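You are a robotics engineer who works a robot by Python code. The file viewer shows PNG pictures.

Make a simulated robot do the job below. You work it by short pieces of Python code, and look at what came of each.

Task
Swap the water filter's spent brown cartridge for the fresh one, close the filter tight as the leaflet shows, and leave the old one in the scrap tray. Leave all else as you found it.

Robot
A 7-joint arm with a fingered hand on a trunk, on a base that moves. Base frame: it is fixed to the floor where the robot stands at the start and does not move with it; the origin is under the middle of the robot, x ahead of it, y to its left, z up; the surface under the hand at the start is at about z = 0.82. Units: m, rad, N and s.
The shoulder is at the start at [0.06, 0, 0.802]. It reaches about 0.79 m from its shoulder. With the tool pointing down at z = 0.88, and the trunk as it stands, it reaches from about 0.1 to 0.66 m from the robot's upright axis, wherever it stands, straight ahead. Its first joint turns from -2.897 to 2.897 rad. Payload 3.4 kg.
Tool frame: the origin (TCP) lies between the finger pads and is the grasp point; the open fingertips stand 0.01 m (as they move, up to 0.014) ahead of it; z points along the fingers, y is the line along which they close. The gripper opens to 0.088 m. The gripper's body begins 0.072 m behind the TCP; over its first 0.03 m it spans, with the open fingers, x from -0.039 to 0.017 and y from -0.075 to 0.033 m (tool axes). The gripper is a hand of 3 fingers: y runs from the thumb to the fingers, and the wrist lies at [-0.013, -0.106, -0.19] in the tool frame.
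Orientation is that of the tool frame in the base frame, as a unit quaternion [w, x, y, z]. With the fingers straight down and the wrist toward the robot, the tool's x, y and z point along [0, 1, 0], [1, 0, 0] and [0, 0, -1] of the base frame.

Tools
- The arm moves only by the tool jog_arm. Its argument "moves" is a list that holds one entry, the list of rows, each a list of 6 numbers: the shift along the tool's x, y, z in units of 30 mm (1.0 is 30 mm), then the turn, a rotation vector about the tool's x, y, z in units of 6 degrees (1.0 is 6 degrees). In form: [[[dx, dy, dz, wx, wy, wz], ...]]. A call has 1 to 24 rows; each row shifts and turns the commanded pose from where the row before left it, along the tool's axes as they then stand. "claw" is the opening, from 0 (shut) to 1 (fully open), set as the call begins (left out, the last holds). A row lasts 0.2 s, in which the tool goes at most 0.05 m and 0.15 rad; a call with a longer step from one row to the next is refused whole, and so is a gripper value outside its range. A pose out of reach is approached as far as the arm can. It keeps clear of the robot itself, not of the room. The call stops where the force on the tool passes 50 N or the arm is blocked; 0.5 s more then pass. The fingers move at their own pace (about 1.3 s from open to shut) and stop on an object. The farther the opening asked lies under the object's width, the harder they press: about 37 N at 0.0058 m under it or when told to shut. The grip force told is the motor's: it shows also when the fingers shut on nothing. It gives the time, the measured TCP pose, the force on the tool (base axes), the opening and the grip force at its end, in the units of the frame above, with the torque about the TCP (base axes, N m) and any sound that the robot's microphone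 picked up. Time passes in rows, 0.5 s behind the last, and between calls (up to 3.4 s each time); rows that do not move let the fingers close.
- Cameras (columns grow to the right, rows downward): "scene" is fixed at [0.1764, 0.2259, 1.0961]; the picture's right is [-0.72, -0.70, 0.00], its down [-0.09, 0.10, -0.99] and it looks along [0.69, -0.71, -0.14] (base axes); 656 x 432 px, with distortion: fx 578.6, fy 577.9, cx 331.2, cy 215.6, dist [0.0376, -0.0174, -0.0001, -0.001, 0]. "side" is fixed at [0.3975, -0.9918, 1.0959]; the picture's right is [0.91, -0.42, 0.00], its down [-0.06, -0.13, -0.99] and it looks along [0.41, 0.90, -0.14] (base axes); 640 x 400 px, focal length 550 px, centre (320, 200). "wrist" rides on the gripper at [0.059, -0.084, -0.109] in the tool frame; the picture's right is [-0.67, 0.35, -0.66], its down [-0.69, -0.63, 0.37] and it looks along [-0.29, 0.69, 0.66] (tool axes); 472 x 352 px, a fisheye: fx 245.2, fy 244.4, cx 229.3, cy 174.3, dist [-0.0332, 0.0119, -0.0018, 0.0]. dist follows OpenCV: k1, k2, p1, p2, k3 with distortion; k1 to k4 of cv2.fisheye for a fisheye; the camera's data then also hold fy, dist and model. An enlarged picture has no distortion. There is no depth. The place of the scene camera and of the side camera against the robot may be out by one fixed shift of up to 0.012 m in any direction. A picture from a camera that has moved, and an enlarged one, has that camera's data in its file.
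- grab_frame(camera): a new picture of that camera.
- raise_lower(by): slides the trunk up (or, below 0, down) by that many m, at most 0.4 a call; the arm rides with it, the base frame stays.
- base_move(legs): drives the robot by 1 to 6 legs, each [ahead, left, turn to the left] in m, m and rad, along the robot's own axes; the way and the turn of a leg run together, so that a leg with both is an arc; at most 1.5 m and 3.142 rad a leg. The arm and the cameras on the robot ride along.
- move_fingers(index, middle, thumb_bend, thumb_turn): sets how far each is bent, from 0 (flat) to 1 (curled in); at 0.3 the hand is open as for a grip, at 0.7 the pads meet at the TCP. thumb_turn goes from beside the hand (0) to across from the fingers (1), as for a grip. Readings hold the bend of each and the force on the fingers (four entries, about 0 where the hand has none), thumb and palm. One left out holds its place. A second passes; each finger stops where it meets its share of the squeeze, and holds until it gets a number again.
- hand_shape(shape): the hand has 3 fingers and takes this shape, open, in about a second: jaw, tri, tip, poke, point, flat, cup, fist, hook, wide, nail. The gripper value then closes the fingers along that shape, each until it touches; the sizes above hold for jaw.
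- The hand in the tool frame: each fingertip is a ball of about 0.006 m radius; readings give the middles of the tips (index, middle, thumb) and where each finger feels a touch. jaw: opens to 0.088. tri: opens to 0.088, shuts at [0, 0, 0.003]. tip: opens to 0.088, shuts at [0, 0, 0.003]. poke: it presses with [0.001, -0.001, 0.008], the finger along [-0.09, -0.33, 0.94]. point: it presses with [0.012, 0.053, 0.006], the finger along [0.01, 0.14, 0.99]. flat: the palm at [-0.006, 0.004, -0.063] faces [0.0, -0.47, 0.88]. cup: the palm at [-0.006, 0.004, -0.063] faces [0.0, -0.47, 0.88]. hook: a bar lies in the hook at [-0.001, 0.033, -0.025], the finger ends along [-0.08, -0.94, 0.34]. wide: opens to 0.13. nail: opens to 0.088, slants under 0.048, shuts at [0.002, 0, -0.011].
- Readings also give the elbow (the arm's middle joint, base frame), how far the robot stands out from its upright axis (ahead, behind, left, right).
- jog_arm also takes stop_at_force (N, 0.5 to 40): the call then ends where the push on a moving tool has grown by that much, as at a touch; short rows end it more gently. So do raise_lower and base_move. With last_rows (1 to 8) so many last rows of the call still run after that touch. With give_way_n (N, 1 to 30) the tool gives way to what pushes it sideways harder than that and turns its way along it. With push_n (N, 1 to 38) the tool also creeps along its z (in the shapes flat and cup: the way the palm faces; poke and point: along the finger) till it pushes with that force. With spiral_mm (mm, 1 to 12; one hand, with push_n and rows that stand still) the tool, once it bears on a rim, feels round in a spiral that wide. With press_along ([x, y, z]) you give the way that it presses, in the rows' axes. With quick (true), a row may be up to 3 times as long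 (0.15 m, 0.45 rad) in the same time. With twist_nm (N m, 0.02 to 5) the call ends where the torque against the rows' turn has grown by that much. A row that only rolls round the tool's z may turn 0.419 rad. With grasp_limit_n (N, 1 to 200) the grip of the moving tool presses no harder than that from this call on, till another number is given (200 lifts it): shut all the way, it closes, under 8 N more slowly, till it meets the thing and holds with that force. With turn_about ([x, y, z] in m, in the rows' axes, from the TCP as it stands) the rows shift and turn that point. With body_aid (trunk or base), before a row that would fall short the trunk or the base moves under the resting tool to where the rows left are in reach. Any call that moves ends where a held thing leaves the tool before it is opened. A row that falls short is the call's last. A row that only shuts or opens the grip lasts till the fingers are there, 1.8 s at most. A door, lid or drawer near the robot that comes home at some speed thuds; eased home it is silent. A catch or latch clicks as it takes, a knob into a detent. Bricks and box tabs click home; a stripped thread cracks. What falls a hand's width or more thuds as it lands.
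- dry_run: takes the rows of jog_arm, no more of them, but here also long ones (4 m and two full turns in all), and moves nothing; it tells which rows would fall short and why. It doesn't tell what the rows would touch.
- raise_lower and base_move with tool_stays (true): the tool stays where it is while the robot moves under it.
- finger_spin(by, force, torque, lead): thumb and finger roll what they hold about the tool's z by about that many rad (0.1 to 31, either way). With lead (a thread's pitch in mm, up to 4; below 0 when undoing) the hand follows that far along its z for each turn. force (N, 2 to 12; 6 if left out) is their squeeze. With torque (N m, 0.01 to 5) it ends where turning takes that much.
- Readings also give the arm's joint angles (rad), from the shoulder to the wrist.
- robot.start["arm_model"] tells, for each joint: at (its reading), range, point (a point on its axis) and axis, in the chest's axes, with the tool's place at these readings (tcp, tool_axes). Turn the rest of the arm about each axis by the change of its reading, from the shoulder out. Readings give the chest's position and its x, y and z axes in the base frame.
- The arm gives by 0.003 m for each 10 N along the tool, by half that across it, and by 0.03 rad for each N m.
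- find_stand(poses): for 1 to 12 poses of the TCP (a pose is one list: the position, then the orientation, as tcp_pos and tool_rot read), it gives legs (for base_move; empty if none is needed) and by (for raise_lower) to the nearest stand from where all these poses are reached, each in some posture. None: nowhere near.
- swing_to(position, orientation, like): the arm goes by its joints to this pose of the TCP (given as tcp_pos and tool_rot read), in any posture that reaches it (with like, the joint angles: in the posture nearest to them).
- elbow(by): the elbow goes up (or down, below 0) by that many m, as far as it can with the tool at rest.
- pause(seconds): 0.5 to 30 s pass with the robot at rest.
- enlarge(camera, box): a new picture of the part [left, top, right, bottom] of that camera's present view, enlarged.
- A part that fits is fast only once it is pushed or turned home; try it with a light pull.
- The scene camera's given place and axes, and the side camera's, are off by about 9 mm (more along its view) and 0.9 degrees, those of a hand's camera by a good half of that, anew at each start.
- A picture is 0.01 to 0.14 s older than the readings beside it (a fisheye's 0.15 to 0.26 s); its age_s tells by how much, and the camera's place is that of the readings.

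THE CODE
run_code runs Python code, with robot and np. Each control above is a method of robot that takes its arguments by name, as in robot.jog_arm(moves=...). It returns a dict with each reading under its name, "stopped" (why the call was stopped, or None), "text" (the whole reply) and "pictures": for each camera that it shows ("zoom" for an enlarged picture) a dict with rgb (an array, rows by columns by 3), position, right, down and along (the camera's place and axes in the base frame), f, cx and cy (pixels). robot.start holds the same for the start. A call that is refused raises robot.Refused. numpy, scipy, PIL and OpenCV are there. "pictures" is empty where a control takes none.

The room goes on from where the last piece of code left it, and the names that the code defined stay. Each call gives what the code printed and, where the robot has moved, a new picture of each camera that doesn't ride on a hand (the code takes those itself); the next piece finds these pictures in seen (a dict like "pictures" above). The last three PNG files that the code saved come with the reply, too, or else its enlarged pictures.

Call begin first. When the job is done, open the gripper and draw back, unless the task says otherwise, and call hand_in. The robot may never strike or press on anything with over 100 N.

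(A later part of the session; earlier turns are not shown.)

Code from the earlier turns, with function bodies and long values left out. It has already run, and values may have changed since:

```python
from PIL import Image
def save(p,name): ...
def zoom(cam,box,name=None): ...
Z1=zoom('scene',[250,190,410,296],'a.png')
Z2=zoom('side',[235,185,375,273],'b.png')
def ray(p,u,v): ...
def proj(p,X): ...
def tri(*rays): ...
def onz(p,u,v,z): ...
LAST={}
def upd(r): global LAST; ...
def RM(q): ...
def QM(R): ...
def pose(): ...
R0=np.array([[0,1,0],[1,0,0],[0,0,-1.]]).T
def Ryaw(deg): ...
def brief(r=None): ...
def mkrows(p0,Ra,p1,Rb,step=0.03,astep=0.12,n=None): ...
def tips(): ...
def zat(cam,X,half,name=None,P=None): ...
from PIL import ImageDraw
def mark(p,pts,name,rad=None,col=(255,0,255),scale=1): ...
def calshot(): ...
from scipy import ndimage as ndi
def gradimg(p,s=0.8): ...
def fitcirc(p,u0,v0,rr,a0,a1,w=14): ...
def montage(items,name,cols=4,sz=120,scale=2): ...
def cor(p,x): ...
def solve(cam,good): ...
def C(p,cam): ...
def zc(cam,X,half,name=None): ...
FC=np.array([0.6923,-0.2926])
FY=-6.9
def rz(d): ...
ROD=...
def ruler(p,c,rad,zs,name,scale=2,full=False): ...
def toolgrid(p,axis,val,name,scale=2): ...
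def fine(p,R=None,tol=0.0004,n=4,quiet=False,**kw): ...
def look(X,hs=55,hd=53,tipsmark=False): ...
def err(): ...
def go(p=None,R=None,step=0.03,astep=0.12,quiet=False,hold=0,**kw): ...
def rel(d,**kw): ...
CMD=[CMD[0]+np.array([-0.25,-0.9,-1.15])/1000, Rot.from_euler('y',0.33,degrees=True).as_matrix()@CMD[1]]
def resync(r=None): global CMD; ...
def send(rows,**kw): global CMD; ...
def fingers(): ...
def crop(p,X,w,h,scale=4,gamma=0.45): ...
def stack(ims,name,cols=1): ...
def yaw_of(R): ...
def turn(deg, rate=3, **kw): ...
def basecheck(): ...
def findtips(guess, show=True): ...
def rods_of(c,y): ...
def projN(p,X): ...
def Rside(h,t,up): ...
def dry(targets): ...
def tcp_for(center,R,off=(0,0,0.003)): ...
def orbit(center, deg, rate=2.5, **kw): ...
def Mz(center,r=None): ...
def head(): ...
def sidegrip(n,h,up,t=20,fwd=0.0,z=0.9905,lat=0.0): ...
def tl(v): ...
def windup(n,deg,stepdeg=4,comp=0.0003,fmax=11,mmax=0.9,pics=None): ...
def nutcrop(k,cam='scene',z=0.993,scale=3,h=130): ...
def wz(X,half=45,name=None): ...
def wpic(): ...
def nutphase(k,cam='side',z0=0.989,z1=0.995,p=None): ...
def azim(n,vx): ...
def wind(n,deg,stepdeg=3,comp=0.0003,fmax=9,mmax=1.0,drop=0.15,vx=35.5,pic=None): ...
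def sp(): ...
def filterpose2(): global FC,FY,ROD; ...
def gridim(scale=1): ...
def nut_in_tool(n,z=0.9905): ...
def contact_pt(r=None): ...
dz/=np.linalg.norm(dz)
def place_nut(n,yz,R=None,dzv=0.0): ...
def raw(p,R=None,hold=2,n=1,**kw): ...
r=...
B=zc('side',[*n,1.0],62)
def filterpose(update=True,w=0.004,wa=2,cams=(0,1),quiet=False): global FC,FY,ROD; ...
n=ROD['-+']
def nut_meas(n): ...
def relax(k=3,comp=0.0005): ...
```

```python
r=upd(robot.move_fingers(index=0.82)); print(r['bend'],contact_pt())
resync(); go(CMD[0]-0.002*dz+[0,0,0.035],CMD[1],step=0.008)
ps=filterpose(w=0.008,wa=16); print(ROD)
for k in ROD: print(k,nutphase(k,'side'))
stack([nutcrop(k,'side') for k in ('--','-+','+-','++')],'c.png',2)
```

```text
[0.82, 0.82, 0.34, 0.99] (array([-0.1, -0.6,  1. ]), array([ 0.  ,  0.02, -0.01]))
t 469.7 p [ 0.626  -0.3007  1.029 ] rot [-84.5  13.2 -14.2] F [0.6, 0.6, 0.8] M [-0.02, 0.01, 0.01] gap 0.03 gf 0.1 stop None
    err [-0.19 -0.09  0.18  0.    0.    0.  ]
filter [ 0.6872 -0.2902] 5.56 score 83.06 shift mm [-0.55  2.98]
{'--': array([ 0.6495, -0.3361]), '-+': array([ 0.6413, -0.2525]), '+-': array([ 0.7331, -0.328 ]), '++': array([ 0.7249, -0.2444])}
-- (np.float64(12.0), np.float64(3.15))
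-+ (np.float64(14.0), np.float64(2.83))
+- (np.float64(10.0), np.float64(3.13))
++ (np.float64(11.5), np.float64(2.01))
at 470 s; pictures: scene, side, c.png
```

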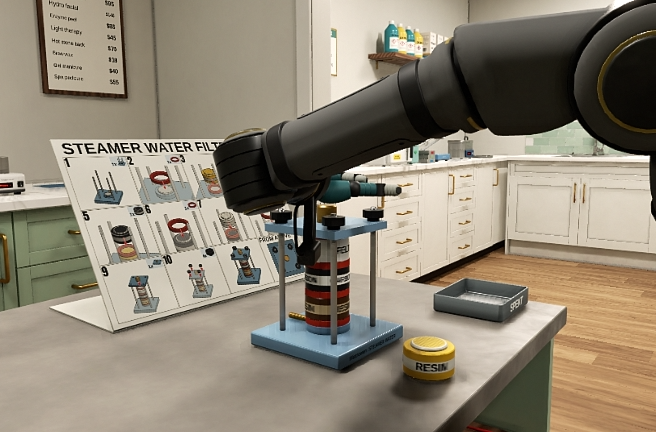

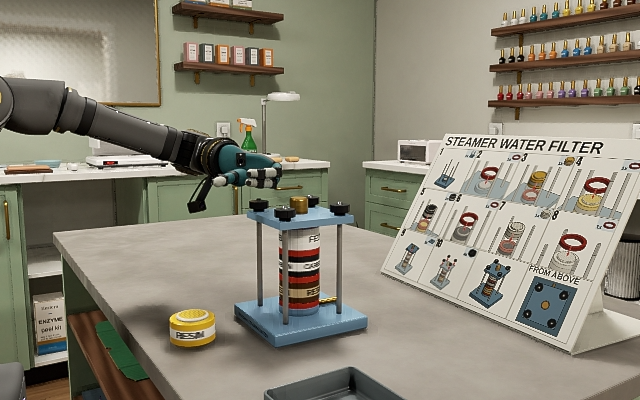

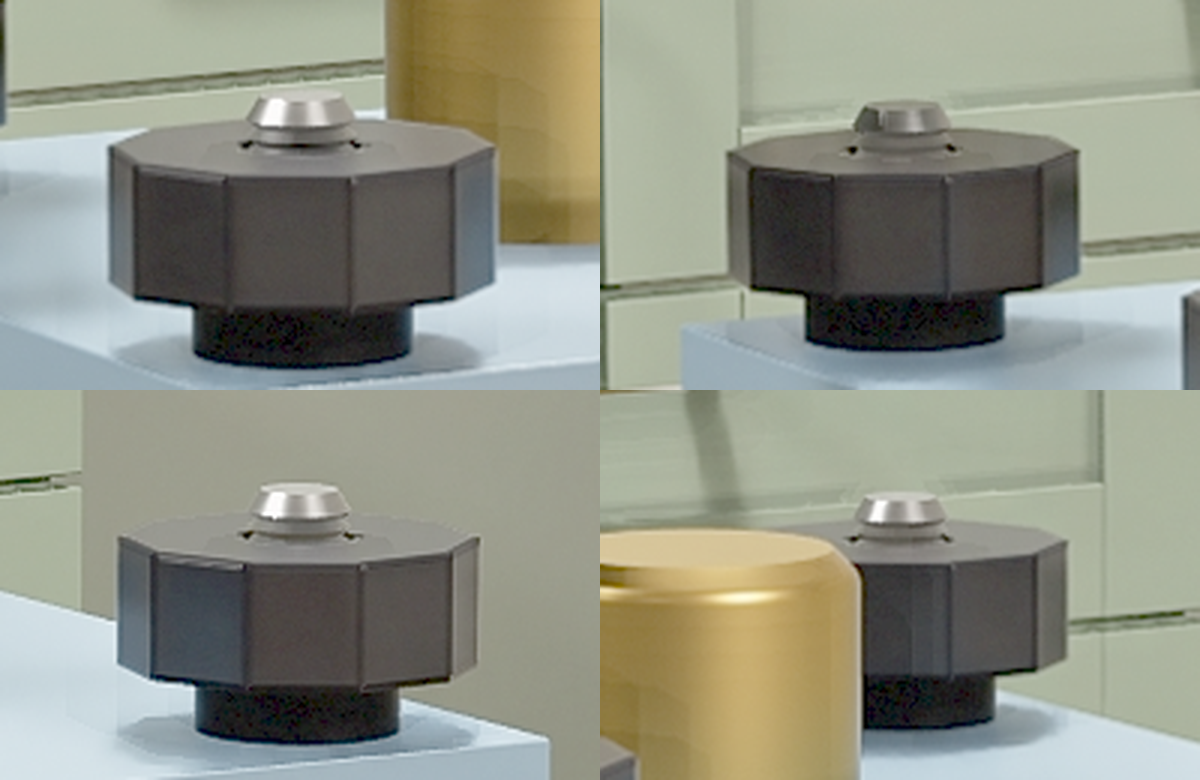

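```python
go(CMD[0]+[0,0,0.04],CMD[1],quiet=True); go([0.62,-0.14,1.07],R0,quiet=True,astep=0.1); go([0.62,-0.12,0.99],Ryaw(-14),quiet=True)
r=upd(robot.elbow(by=0.15)); print(LAST['joint angles'],LAST['elbow'],err())
upd(robot.move_fingers(index=0.5,middle=0.0,thumb_bend=0.7,thumb_turn=1)); upd(robot.pause(seconds=1.5))
GP=[]
def gridim2():
    P,R=pose(); p=zc('scene',P+R@[0,0.0,-0.04],95)
    im=Image.fromarray((255*(np.asarray(p['rgb'])/255.)**0.7).astype(np.uint8)); d=ImageDraw.Draw(im)
    return im.crop((68,18,588,418)),p
ims=[];ims2=[]
for ib,tb in ((0.5,0.74),(0.55,0.77),(0.55,0.80),(0.5,0.83)):
    r=upd(robot.move_fingers(index=ib,thumb_bend=tb,thumb_turn=1)); r=upd(robot.pause(seconds=0.6)); print(ib,tb,r['bend'],r['fingertips'],r['finger forces']); ims.append(gridim())
    a,p=gridim2(); ims2.append(a); P,R=pose(); GP.append((p,zc('side',P+R@[0,0.01,-0.04],62),P,R,np.array(r['fingertips'])))
stack(ims,'a.png',2); stack(ims2,'b.png',2)
```

```text
[-0.925, 0.005, -0.492, 1.613, -0.447, 1.03, 0.808] [0.2326, -0.2399, 1.1591] [ 1.07  0.77  0.73  0.25 -0.19  0.07]
0.5 0.74 [0.51, 0.0, 0.76, 1.0] [[0.0049, 0.0279, 0.0035], [-0.0097, 0.0891, -0.0161], [0.0014, 0.0004, -0.0002]] [0.0, 0.1, 0.0, 0.1, 0.1, 0.1]
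0.55 0.77 [0.55, 0.0, 0.8, 1.0] [[0.0047, 0.022, 0.0034], [-0.0097, 0.0891, -0.0161], [0.002, 0.0045, -0.002]] [0.0, 0.0, 0.0, 0.0, 0.1, 0.0]
0.55 0.8 [0.55, 0.0, 0.94, 0.83] [[0.0047, 0.022, 0.0034], [-0.0097, 0.0891, -0.0161], [0.0032, 0.0091, -0.004]] [0.1, 0.1, 0.0, 0.1, 0.0, 0.0]
0.5 0.83 [0.51, 0.0, 0.99, 0.66] [[0.0052, 0.0279, 0.0034], [-0.0097, 0.0891, -0.0161], [0.0171, 0.0111, -0.0074]] [0.1, 0.0, 0.0, 0.0, 0.0, 0.0]
at 486 s; pictures: scene, side, a.png, b.png
```

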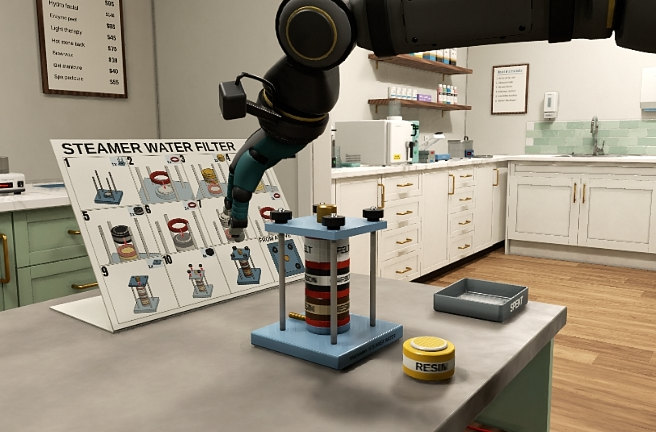

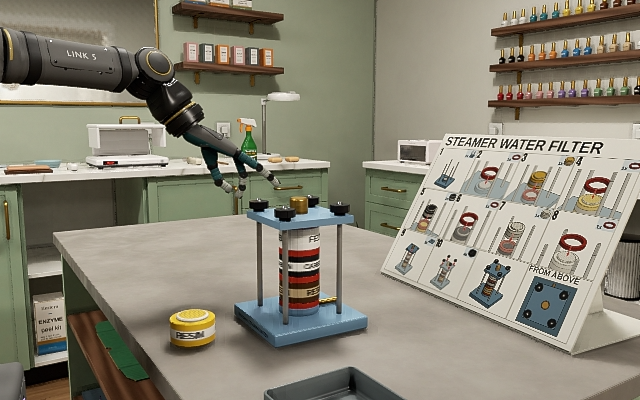

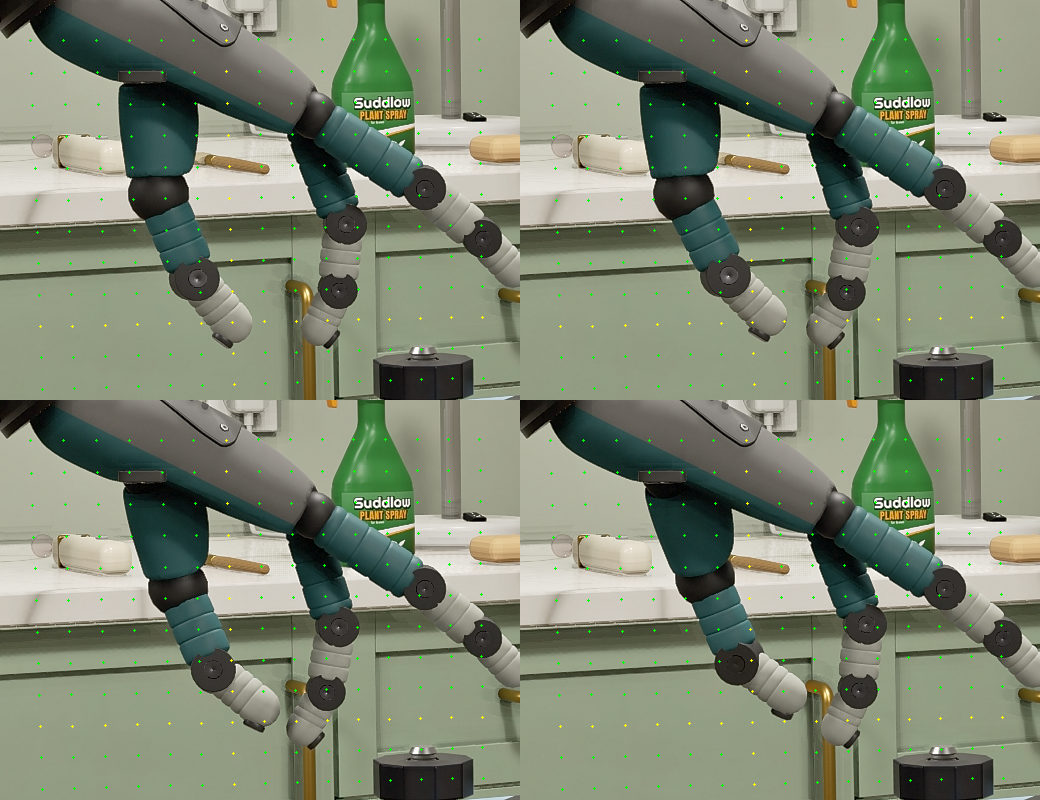

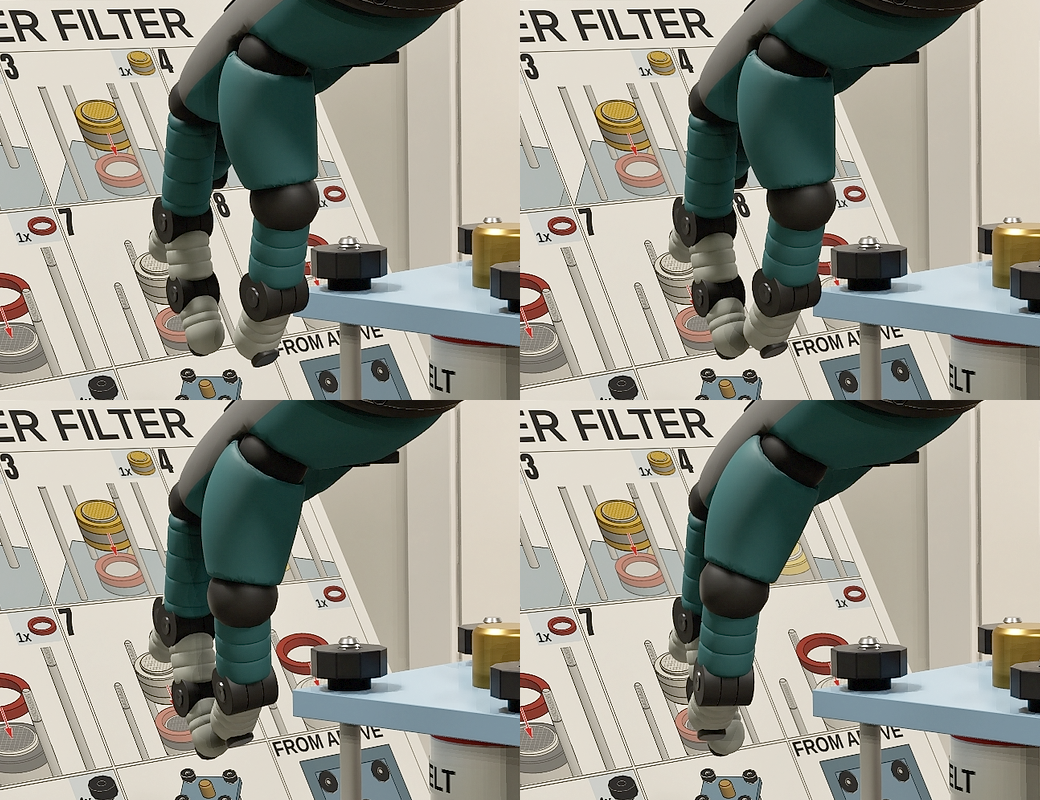

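```python
upd(robot.hand_shape(shape='tip')); go([0.62,-0.12,1.07],R0,quiet=True,claw=0.42)
from scipy.optimize import minimize
def nutfit(p,c,zc_=0.992,ph0=None):
    im=(np.asarray(p['rgb']).astype(float)/255)**0.5*255; q=dict(p); q['rgb']=im
    gx,gy=gradimg(q,0.8); g=np.sqrt((gx**2).sum(-1))
    gl=ndi.gaussian_filter(im.mean(-1),0.8)
    v=p['position'][:2]-c; az=np.degrees(np.arctan2(v[1],v[0])); v=v/np.linalg.norm(v); t=np.array([-v[1],v[0]])
    zs=np.linspace(zc_-0.003,zc_+0.003,21)
    def line(xy,img):
        u,w=projN(p,np.column_stack([np.tile(xy,(len(zs),1)),zs])); return ndi.map_coordinates(img,[w,u],order=1).mean()
    def verts(ph,s,R): return [(a,c+s*t+R*np.array([np.cos(np.radians(a)),np.sin(np.radians(a))])) for a in ph+36*np.arange(10)]
    def sil(ph,s,R):
        V=[x for a,x in verts(ph,s,R)]; us=[projN(p,np.array([[*x,zc_]]))[0][0] for x in V]
        return np.sqrt(line(V[int(np.argmin(us))],g))+np.sqrt(line(V[int(np.argmax(us))],g))
    def inner(ph,s,R): return np.mean([min(line(x,g),10) for a,x in verts(ph,s,R) if abs((a-az+180)%360-180)<54])
    ph=ph0
    if ph is None:
        phs=np.arange(0,36,0.5); ph=phs[np.argmax(ndi.gaussian_filter1d([inner(x,0,0.014) for x in phs],3,mode='wrap'))]
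    _,s,R=max((sil(ph,s,R),s,R) for s in np.arange(-0.0012,0.00121,0.00005) for R in np.arange(0.0137,0.01431,0.00005))
    phs=np.arange(ph-6,ph+6,0.1); sc=ndi.gaussian_filter1d([inner(x,s,R) for x in phs],12,mode='nearest')
    return round(phs[np.argmax(sc)]%36,1),round(s*1000,2),round(R*1000,2)
R00=rods_of([0.6923,-0.2926],-6.9)
ps=filterpose()
for k in ROD:
    a=nutfit(C(Z2,'side'),R00[k]); b=nutfit(zc('side',[*ROD[k],0.997],53),ROD[k])
    print(k,'side start',a,'rel',round((a[0]+6.9)%36,1),'now',b,'rel',round((b[0]-FY)%36,1))
    if k!='+-':
        a=nutfit(C(Z1,'scene'),R00[k]); b=nutfit(zc('scene',[*ROD[k],0.997],55),ROD[k])
        print(k,'scene start',a,'rel',round((a[0]+6.9)%36,1),'now',b,'rel',round((b[0]-FY)%36,1))
A,B=look([*FC,0.99],62,55)
```

```text
filter [ 0.6872 -0.2902] 5.57 score 84.93 shift mm [-0.   -0.01]
-- side start (np.float64(35.8), np.float64(0.1), np.float64(13.7)) rel 6.7 now (np.float64(12.9), np.float64(-0.1), np.float64(13.75)) rel 7.3
-- scene start (np.float64(0.2), np.float64(0.05), np.float64(13.9)) rel 7.1 now (np.float64(9.8), np.float64(0.1), np.float64(13.9)) rel 4.2
-+ side start (np.float64(34.0), np.float64(-0.0), np.float64(13.8)) rel 4.9 now (np.float64(15.1), np.float64(-0.1), np.float64(13.8)) rel 9.5
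-+ scene start (np.float64(0.5), np.float64(-0.05), np.float64(13.75)) rel 7.4 now (np.float64(12.0), np.float64(0.15), np.float64(13.9)) rel 6.4
+- side start (np.float64(0.5), np.float64(-0.2), np.float64(13.8)) rel 7.4 now (np.float64(10.8), np.float64(-0.3), np.float64(13.8)) rel 5.2
++ side start (np.float64(35.0), np.float64(0.15), np.float64(13.7)) rel 5.9 now (np.float64(11.2), np.float64(-0.8), np.float64(14.3)) rel 5.6
++ scene start (np.float64(34.9), np.float64(0.35), np.float64(13.75)) rel 5.8 now (np.float64(10.8), np.float64(-0.0), np.float64(13.9)) rel 5.2
at 488 s; pictures: scene, side, a.png, b.png
```

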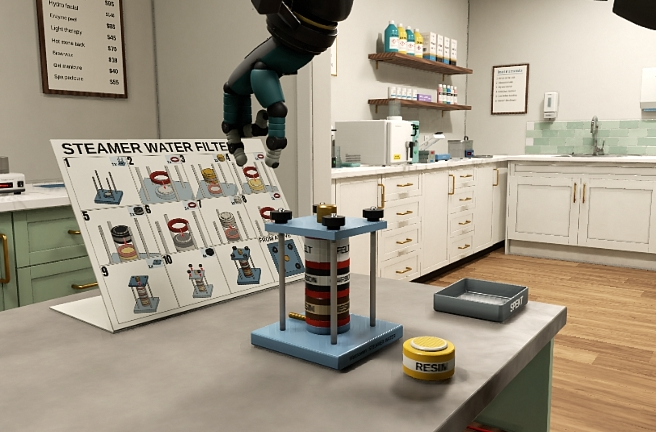

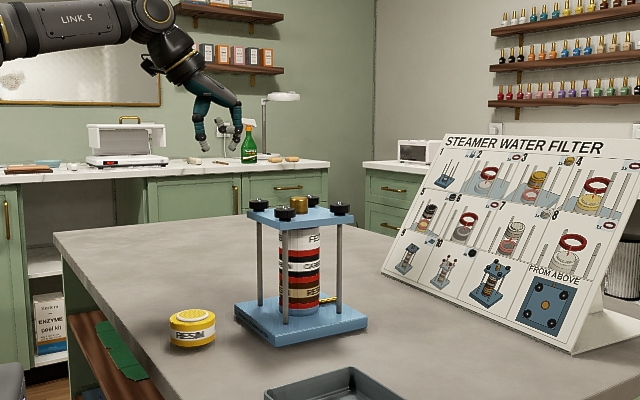

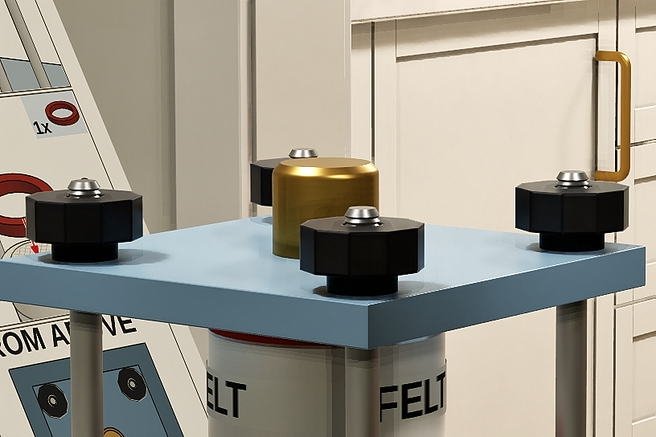

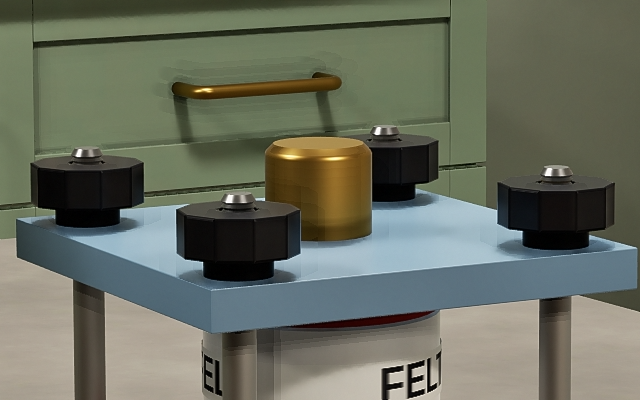

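```python
n=ROD['-+']; Ry=Ryaw(-6)
go([*n,1.04],Ry,quiet=True,claw=0.42); go([*n,1.015],Ry,step=0.01,quiet=True); go([*n,0.9945],Ry,stop_at_force=4,step=0.005)
r=go(claw=0.0,hold=3); print(r['bend'],r['finger forces'],r['fingertips'])
bi,bt=r['bend'][0],r['bend'][2]
for i in range(1,8):
    r=upd(robot.move_fingers(index=bi+0.02*i,thumb_bend=bt+0.02*i)); print(round(bi+0.02*i,2),r['bend'],r['finger forces'],r['finger_force'],r['fingertips'][0],r['fingertips'][2],tl(r['ft_force']),r['moment'])
    if max(r['finger forces'])>55 or np.linalg.norm(r['ft_force'])>8: break
go(claw=0.42,hold=3); resync(); go([*n,1.04],Ry,step=0.015); print(LAST['shape'],LAST['bend'])
```

```text
t 492.1 p [ 0.6415 -0.2537  0.9946] rot [-0.2  0.1 -6. ] F [0.4, 0.5, -0.1] M [0.02, -0.01, 0.01] gap 0.0364 gf 0.1 stop None
    err [ 0.13 -0.9   0.08 -0.18  0.07 -0.  ]
t 493.9 p [ 0.6404 -0.2527  0.9945] rot [-0.2  0.1 -6. ] F [-2.1, 0.0, 0.3] M [0.02, 0.0, 0.0] gap 0.0172 gf 37.2 stop None
    err [-0.97  0.1  -0.02 -0.18  0.07 -0.  ]
[0.61, 0.98, 0.6, 1.0] [33.1, 0.0, 0.1, 0.1, 35.0, 0.0] [[0.0006, 0.0164, 0.0026], [-0.0069, -0.0029, -0.0457], [-0.0002, -0.0167, 0.0018]]
0.63 [0.59, 1.0, 0.58, 1.0] [6.8, 0.0, 0.0, 0.0, 9.6, 0.0] 8.0 [0.0011, 0.0183, 0.003] [-0.0011, -0.0173, 0.0007] [ 2.9 -3.6 -0.8] [0.01, -0.06, 0.1]
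0.65 [0.6, 1.0, 0.66, 1.0] [10.8, 0.0, 0.0, 0.1, 12.5, 0.1] 12.0 [0.0094, 0.0142, 0.0048] [-0.0002, -0.0182, 0.004] [-0.4 -0.7 -0.8] [0.03, -0.02, -0.04]
0.67 [0.56, 1.0, 0.66, 1.0] [13.1, 0.1, 0.1, 0.1, 21.4, 0.0] 17.1 [0.0053, 0.019, 0.005] [-0.0022, -0.0129, 0.003] [  2.6 -12.1   0.2] [0.05, -0.04, 0.09]
t 499.1 p [ 0.6414 -0.2537  0.9934] rot [-0.2  0.1 -6.1] F [0.0, 0.1, 0.0] M [-0.01, 0.02, 0.03] gap 0.0384 gf 0.0 stop None
    err [ 0.03 -0.9  -1.12 -0.18  0.07 -0.08]
t 500.4 p [ 0.6418 -0.2514  1.0402] rot [ 0.2 -0.2 -6.2] F [-0.1, 0.0, -0.7] M [-0.01, 0.01, -0.03] gap 0.0385 gf 0.1 stop None
    err [ 0.14  0.34  0.06  0.07 -0.08 -0.05]
tip [0.53, 0.93, 0.53, 1.0]
at 500 s; pictures: scene, side
```

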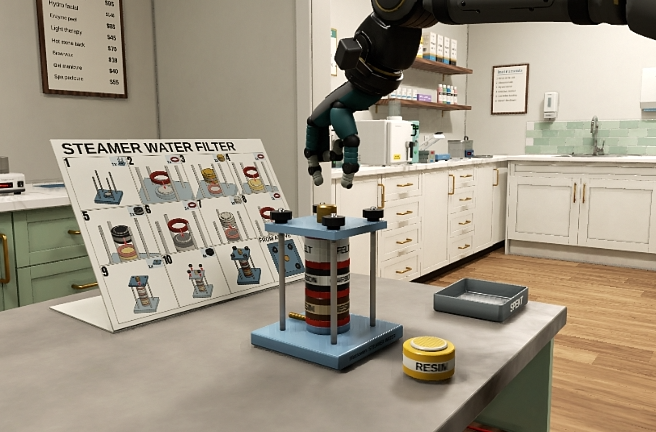

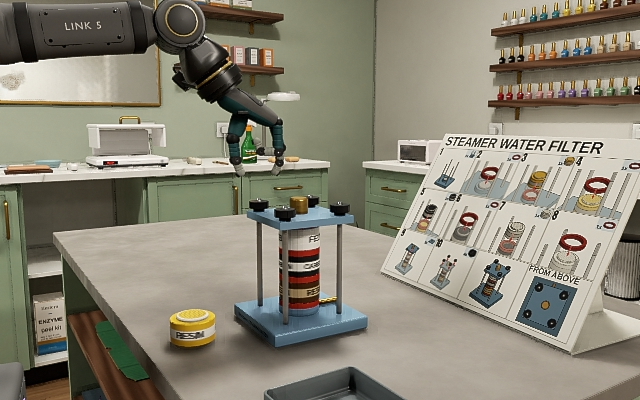

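```python
ps=filterpose(); n=ROD['--']
go([*n,1.06],R0,quiet=True); upd(robot.elbow(by=0.15))
go([n[0]-0.02,n[1]-0.02,1.05],Rside(48,3,True),astep=0.1,claw=0.38); print(LAST['joint angles'],LAST['elbow'])
sidegrip(n,48,True,t=3,z=0.9908,fwd=-0.0005)
r=go(claw=0.0,hold=5,grasp_limit_n=12); fingers()
def azim(n,vx):
    T=tips(); a=[np.degrees(np.arctan2(*(T[i,:2]-n)[::-1])) for i in (0,2)]
    return [float(round((x-vx)%36,1)) for x in a]
print(azim(n,12),Mz(n))
wind(n,45,vx=12,drop=1,comp=0.0,fmax=7)
r=go(claw=0.40,hold=3)
```

```text
filter [ 0.6872 -0.2902] 5.57 score 84.52 shift mm [ 0. -0.]
t 506.9 p [ 0.6288 -0.3556  1.0515] rot [ 82.4 -32.  -33.5] F [0.9, 0.5, 0.1] M [0.03, 0.0, -0.02] gap 0.0307 gf 0.1 stop None
    err [-0.45  0.34  1.   -0.22 -0.03 -0.13]
[-0.576, -0.387, -1.075, 2.21, 1.78, 0.613, -0.738] [0.1439, -0.3241, 1.1473]
t 509.8 p [ 0.6474 -0.3384  0.9916] rot [ 83.  -31.8 -33.1] F [0.4, 0.7, -0.3] M [-0.01, -0.01, -0.01] gap 0.0307 gf 0.0 stop None
    err [ 0.19  0.23  0.48  0.05 -0.23  0.21]
t 511.8 p [ 0.6476 -0.3382  0.9911] rot [ 82.9 -31.8 -33.1] F [0.0, 1.5, 0.3] M [0.02, 0.04, 0.02] gap 0.0222 gf 12.2 stop None
    err [ 0.39  0.43 -0.02  0.01 -0.16  0.17]
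   ff [10.7, 0.0, 0.0, 0.0, 10.8, 0.1] tips [[0.0012, 0.0168, 0.0039], [-0.0075, -0.0019, -0.049], [0.0002, -0.0172, 0.0027]] {'touch': [[0.001, 0.0144, 0.0034], None, [-0.0007, -0.0137, 0.0034]]}
[22.1, 18.6] 0.01717720241190949
51.2 [ 0.6479 -0.3384  0.9911] Ft [-0.7  0.3  0. ] M 0.06 None [11.4, 0.0] [10.1, 0.0] [27.1, 24.4]
54.0 [ 0.6485 -0.3396  0.9917] Ft [0.4 3.2 1. ] M 0.1 None [11.8, 0.0] [9.4, 0.1] [22.0, 29.5]
56.8 [ 0.6489 -0.3396  0.992 ] Ft [0.4 1.6 1. ] M 0.12 None [11.5, 0.0] [10.4, 0.0] [25.3, 31.7]
59.8 [ 0.6482 -0.3406  0.9927] Ft [ 0.   2.3 -3.1] M 0.03 None [0.1, 0.0] [0.0, 0.0] [21.4, 3.9]
62.9 [ 0.6487 -0.3402  0.9922] Ft [ 0.   2.9 -3.2] M 0.03 None [9.7, 0.1] [8.0, 0.1] [33.9, 5.1]
66.0 [ 0.648  -0.3391  0.9913] Ft [-0.3  1.7 -0.6] M 0.03 None [11.4, 0.1] [10.0, 0.0] [32.8, 5.1]
69.0 [ 0.6486 -0.3386  0.9914] Ft [-0.   1.8  3.7] M -0.22 None [0.0, 0.0] [0.0, 0.0] [2.8, 6.4]
72.1 [ 0.6485 -0.3383  0.9925] Ft [-0.7 -1.  -5.7] M -0.07 None [12.8, 0.0] [8.9, 0.0] [8.9, 6.0]
75.3 [ 0.6485 -0.3383  0.9922] Ft [-0.3 -0.4 -0.4] M -0.11 None [0.0, 0.0] [0.1, 0.0] [12.3, 9.2]
78.2 [ 0.6485 -0.3375  0.9922] Ft [-0.5 -0.4  2. ] M -0.08 None [0.1, 0.0] [0.0, 0.1] [18.7, 8.9]
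81.3 [ 0.6495 -0.3366  0.9922] Ft [ 1.4 -1.8  2.5] M -0.15 None [8.4, 0.0] [8.3, 0.0] [30.1, 7.5]
84.4 [ 0.649  -0.3377  0.9922] Ft [2.  0.1 3.1] M 0.03 None [0.1, 0.1] [0.1, 0.0] [24.1, 17.1]
87.3 [ 0.6495 -0.3377  0.9926] Ft [0.7 0.3 2.7] M -0.0 None [8.2, 0.0] [8.1, 0.0] [26.9, 19.1]
89.9 [ 0.6502 -0.3378  0.9912] Ft [-0.3 -1.2  5.2] M -0.01 None [0.1, 0.1] [0.0, 0.0] [30.9, 20.8]
92.9 [ 0.6505 -0.3374  0.9911] Ft [0.7 1.5 4.9] M 0.09 None [0.1, 0.1] [0.0, 0.0] [35.2, 22.2]
t 526.4 p [ 0.6508 -0.3358  0.9914] rot [87.   2.4  2.2] F [0.5, 0.5, 1.8] M [0.02, -0.02, 0.0] gap 0.0354 gf 0.1 stop None
    err [ 1.15  3.7   0.28 -0.05  0.24 -0.09]
at 526 s; pictures: scene, side, 645_zoom.png, 646_zoom.png
```

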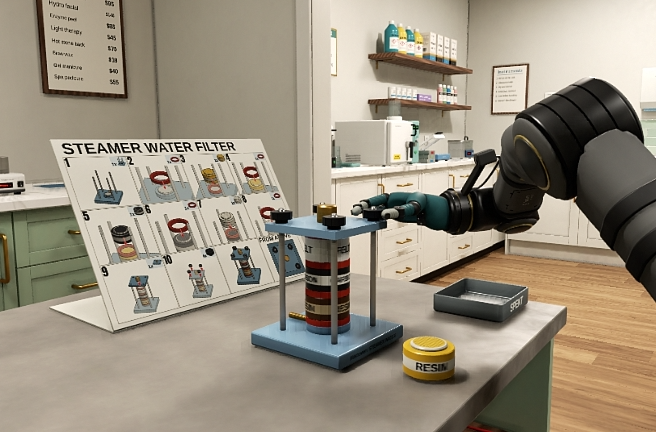

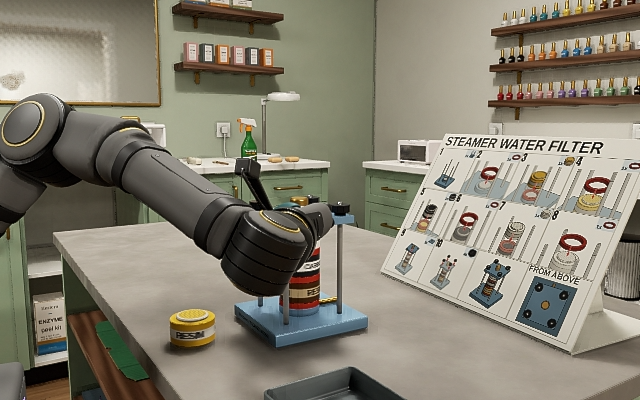

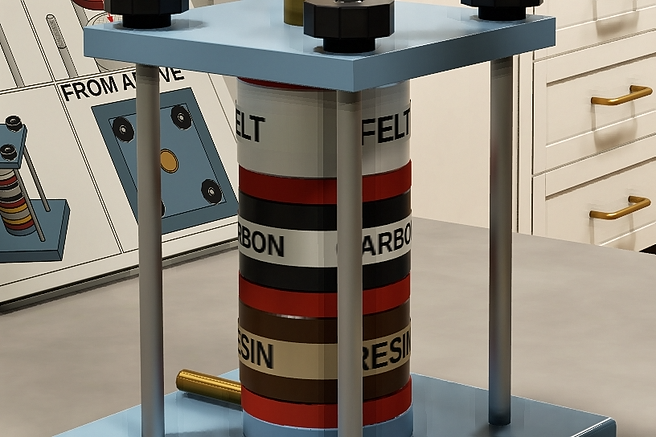

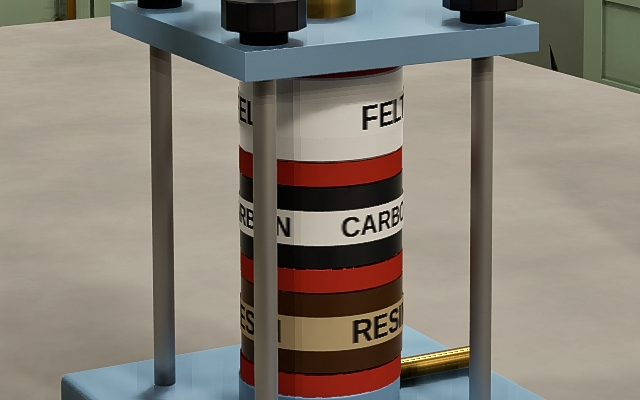

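```python
resync(); go(CMD[0]+[0,0,0.04],CMD[1],step=0.01,grasp_limit_n=200); print(LAST['joint angles'],LAST['elbow'])
go([*n,1.07],R0,astep=0.1); upd(robot.elbow(by=0.15)); print(LAST['joint angles'],LAST['elbow'])
ps=filterpose(w=0.006,wa=4)
for k in ROD: print(k,nutphase(k,'side'),nutphase(k,'scene') if k!='+-' else '')
stack([nutcrop(k,'side') for k in ('--','-+')],'c.png',2)
```

```text
t 527.9 p [ 0.6495 -0.3405  1.0309] rot [86.9  2.4  2.3] F [0.2, -0.1, 0.1] M [0.0, 0.0, 0.02] gap 0.0354 gf 0.1 stop None
    err [-0.4  -1.43 -0.15 -0.02 -0.02  0.02]
[0.145, 0.595, -0.728, 1.464, 1.82, 1.868, -0.394] [0.3591, -0.3007, 1.1011]
t 532.6 p [ 0.65   -0.3371  1.0701] rot [ 0.2 -0.2  0.2] F [-0.3, -0.4, -0.1] M [0.02, -0.02, 0.01] gap 0.0354 gf 0.1 stop None
    err [ 0.29 -0.56  0.06  0.14 -0.14  0.14]
[-0.567, 0.199, -1.021, 1.22, 0.438, 1.22, -0.422] [0.2712, -0.239, 1.1527]
filter [ 0.6874 -0.2908] 5.78 score 84.52 shift mm [ 0.2  -0.61]
-- (np.float64(27.5), np.float64(3.01)) (np.float64(27.0), np.float64(2.7))
-+ (np.float64(14.5), np.float64(2.97)) (np.float64(12.5), np.float64(3.1))
+- (np.float64(10.5), np.float64(3.11)) 
++ (np.float64(11.0), np.float64(1.87)) (np.float64(11.5), np.float64(3.19))
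at 533 s; pictures: scene, side, c.png
```

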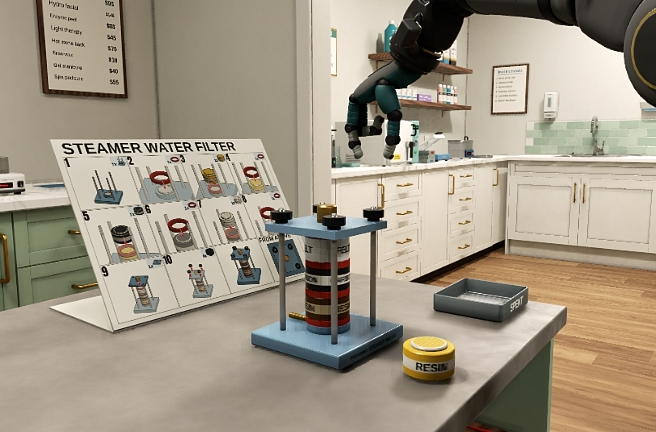

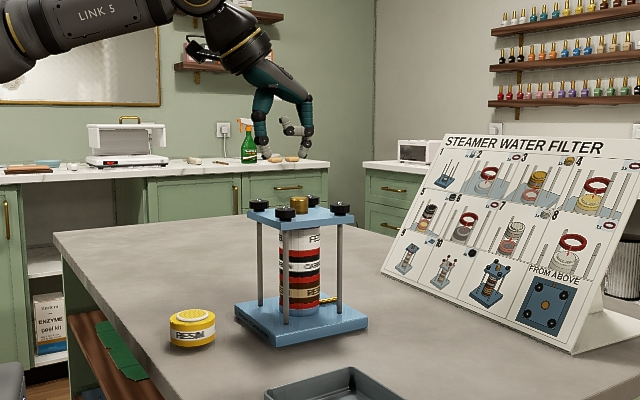

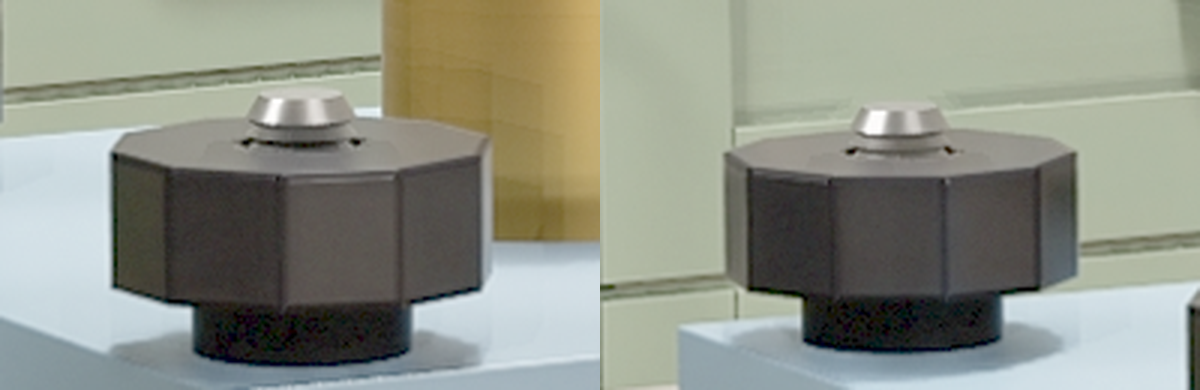

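```python
def nutheight(k,cam='side',p=None,lo=-0.002,hi=0.02):
    # height of the head's side wall, from its outline on the left and right
    p=p or zc(cam,[*ROD[k],1.0],55 if cam=='scene' else 53)
    gl=ndi.gaussian_filter(np.asarray(p['rgb']).astype(float).mean(-1),0.7)
    c=ROD[k]; v=p['position'][:2]-c; v/=np.linalg.norm(v); t=np.array([-v[1],v[0]])
    zs=np.arange(0.975,1.03,0.0001); out=[]
    for s in (-1,1):
        u,w=projN(p,np.column_stack([np.tile(c+s*0.0115*t,(len(zs),1)),zs])); a=ndi.map_coordinates(gl,[w,u],order=1)
        dark=a<55; lab,nl=ndi.label(dark)
        if nl: 
            j=1+np.argmax(ndi.sum(dark,lab,range(1,nl+1))); zz=zs[lab==j]; out.append((round(float(zz[0]),4),round(float(zz[-1]),4)))
    return out
k='--'; n=ROD[k]; print(nutheight(k),nutheight(k,'scene'))
a=nutcrop(k,'side',z=0.996,h=150)
go([*n,1.035],R0,claw=0.42,quiet=True); go([*n,1.012],R0,step=0.01,quiet=True); r=go([*n,0.9945],R0,stop_at_force=4,step=0.005)
r=resync(robot.finger_spin(by=-6.28,force=6,lead=-1.25)); brief(); print(r['text'].split('chest axes')[1].split('\n')[1:])
go(claw=0.45,hold=2,quiet=True); go([*n,1.035],CMD[1],step=0.01,quiet=True)
print(nutphase(k,'side'),nutheight(k),nutheight(k,'scene'))
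stack([a,nutcrop(k,'side',z=0.996,h=150)],'c.png',2)
```

```text
[(0.9859, 0.9959), (0.9859, 0.9959)] [(0.986, 0.9959), (0.9861, 0.9958)]
t 536.4 p [ 0.6497 -0.3366  0.9952] rot [-0.1  0.2  0.2] F [-0.1, 0.9, -0.2] M [0.05, -0.01, 0.0] gap 0.0354 gf 0.0 stop None
    err [-0.12  0.2   0.53 -0.06  0.18  0.12]
t 547.6 p [ 0.6549 -0.3353  1.0059] rot [ -0.7   0.  -21.8] F [1.0, 1.3, 2.6] M [0.02, -0.04, -0.02] gap 0.0001 gf 5.2 stop the grip shut on nothing
['fingers rolled: -0.646', 'strokes: 1', 'stopped: the grip shut on nothing']
(np.float64(27.0), np.float64(3.0)) [(0.9859, 0.9958), (0.9859, 0.9959)] [(0.986, 0.9958), (0.9861, 0.9958)]
at 550 s; pictures: scene, side, c.png
```

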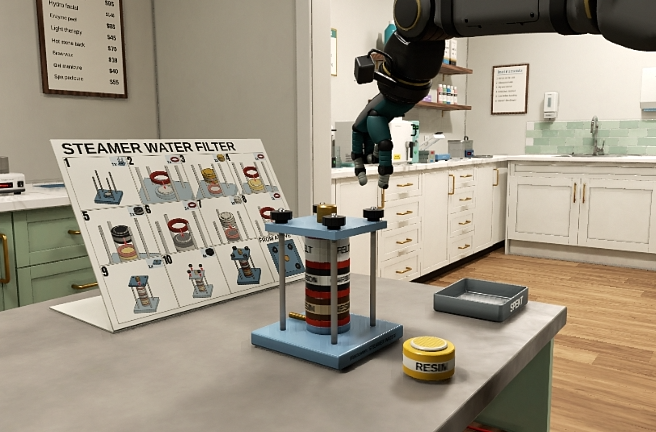

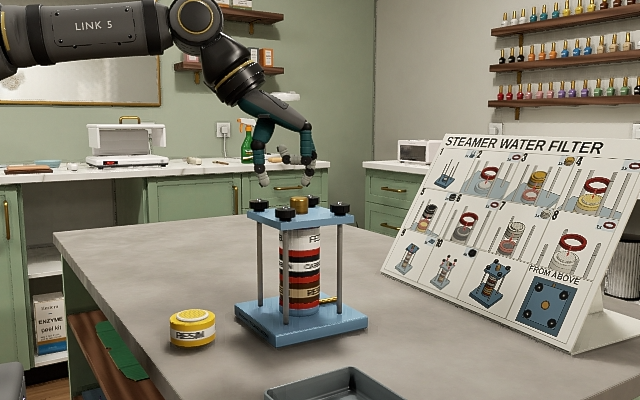

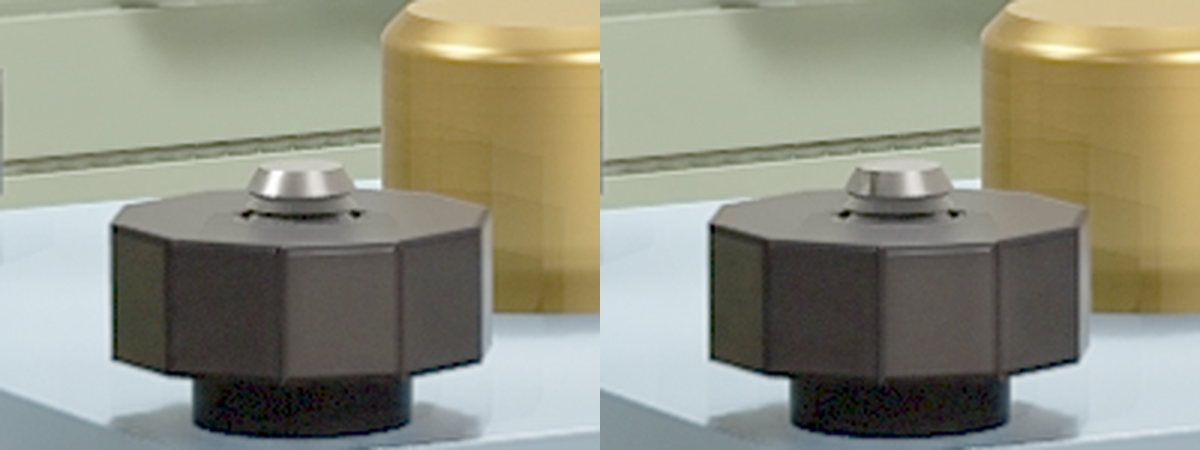

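```python
ZH=0.9903
go([*n,1.06],R0,quiet=True); upd(robot.elbow(by=0.15))
go([n[0]-0.02,n[1]-0.02,1.05],Rside(56,3,True),astep=0.1,claw=0.38); print(LAST['joint angles'],LAST['elbow'])
sidegrip(n,56,True,t=3,z=ZH,fwd=-0.0005)
r=go(claw=0.0,hold=5,grasp_limit_n=25); fingers(); print(azim(n,27.5),Mz(n))
ims=[]
def sp(): ims.append(crop(zc('scene',[*n,0.997],55),[*n,0.991],200,110,2))
sp(); wind(n,24,vx=27.5,drop=1,comp=0.0003,fmax=6,mmax=0.36,pic=sp); stack(ims,'c.png',3)
r=go(claw=0.40,hold=3)
```

```text
t 556.1 p [ 0.6284 -0.357   1.0499] rot [ 84.4 -25.8 -27.1] F [0.4, -0.5, 0.4] M [0.0, 0.01, 0.01] gap 0.0323 gf 0.0 stop None
    err [-0.98 -0.09 -0.07  0.11 -0.05 -0.01]
[-0.339, -0.094, -1.009, 2.107, 1.751, 1.018, -0.576] [0.2024, -0.2816, 1.1638]
t 558.9 p [ 0.6473 -0.3403  0.9912] rot [ 84.4 -25.6 -27.3] F [0.4, 0.3, 0.8] M [0.02, 0.01, -0.02] gap 0.0323 gf 0.1 stop None
    err [-0.45 -0.4   0.56  0.17  0.11 -0.01]
t 561.0 p [ 0.6408 -0.3442  0.9968] rot [ 85.3 -26.1 -27. ] F [-13.2, -0.6, 11.7] M [0.11, 0.25, 0.03] gap 0.0091 gf 24.8 stop stopped in row 6: the held thing left the tool; the commanded pose is now the measured one
    err [0. 0. 0. 0. 0. 0.]
   ff [0.0, 0.0, 0.1, 0.0, 19.8, 0.1] tips [[0.0062, -0.0167, -0.0094], [-0.0078, -0.0019, -0.0469], [-0.0044, 0.005, -0.0054]] {'touch': [None, None, [-0.0063, 0.005, -0.0002]]}
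[19.8, 33.9] -0.061382188634360665
59.1 [ 0.6444 -0.3413  1.0009] Ft [30.   5.8 11.5] M -0.22 None [0.0, 0.0] [0.1, 0.0] [17.0, 30.5]
t 564.6 p [ 0.6436 -0.3442  1.0017] rot [ 85.4 -24.4 -24.2] F [-0.7, 0.3, 0.1] M [-0.02, -0.04, 0.01] gap 0.0344 gf 0.1 stop None
    err [ 4.22  1.69  4.9  -0.49 -0.53 -0.12]
at 565 s; pictures: scene, side, c.png
```

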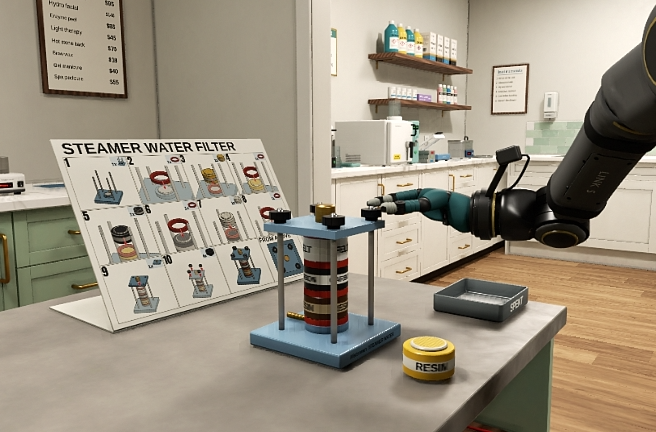

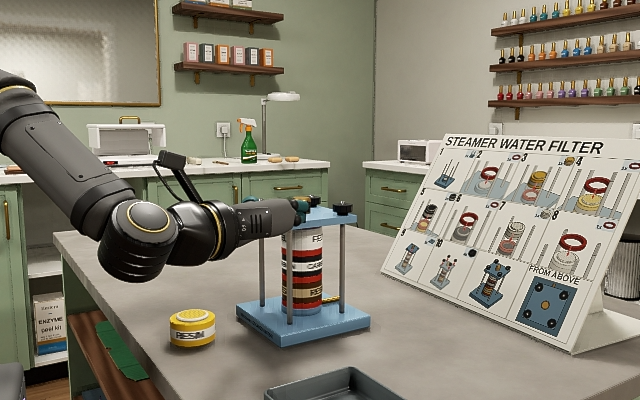

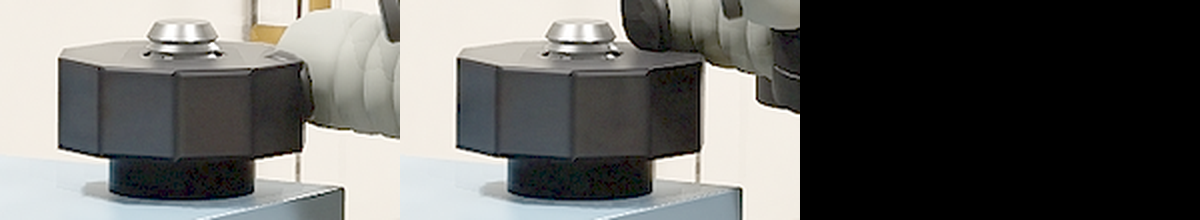

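```python
resync(); go(CMD[0]+[0,0,0.04],CMD[1],step=0.01,grasp_limit_n=200,quiet=True)
go([*n,1.07],R0,astep=0.1,quiet=True); upd(robot.elbow(by=0.15)); print(LAST['joint angles'],LAST['elbow'])
ps=filterpose(w=0.008,wa=8)
def nutstate():
    for k in ROD: print(k,'phase rel',round(float(nutphase(k,'side')[0]-FY)%36,1),round(float(nutphase(k,'scene')[0]-FY)%36,1) if k!='+-' else '',nutheight(k))
nutstate()
A,B=look([*FC,0.99],62,55)
```

```text
[-0.595, 0.218, -1.072, 1.215, 0.468, 1.229, -0.438] [0.2754, -0.2362, 1.1517]
filter [ 0.6907 -0.2914] 7.39 score 84.44 shift mm [ 3.32 -0.51]
-- phase rel 10.1 9.6 [(0.9858, 0.9958), (0.9858, 0.9959)]
-+ phase rel 8.6 7.1 [(0.9856, 0.9957), (0.986, 0.9959)]
+- phase rel 4.1  [(0.9861, 0.996), (0.9859, 0.9962)]
++ phase rel 3.1 5.6 [(1.0261, 1.0273), (0.9862, 0.9962)]
at 570 s; pictures: scene, side, a.png, b.png
```

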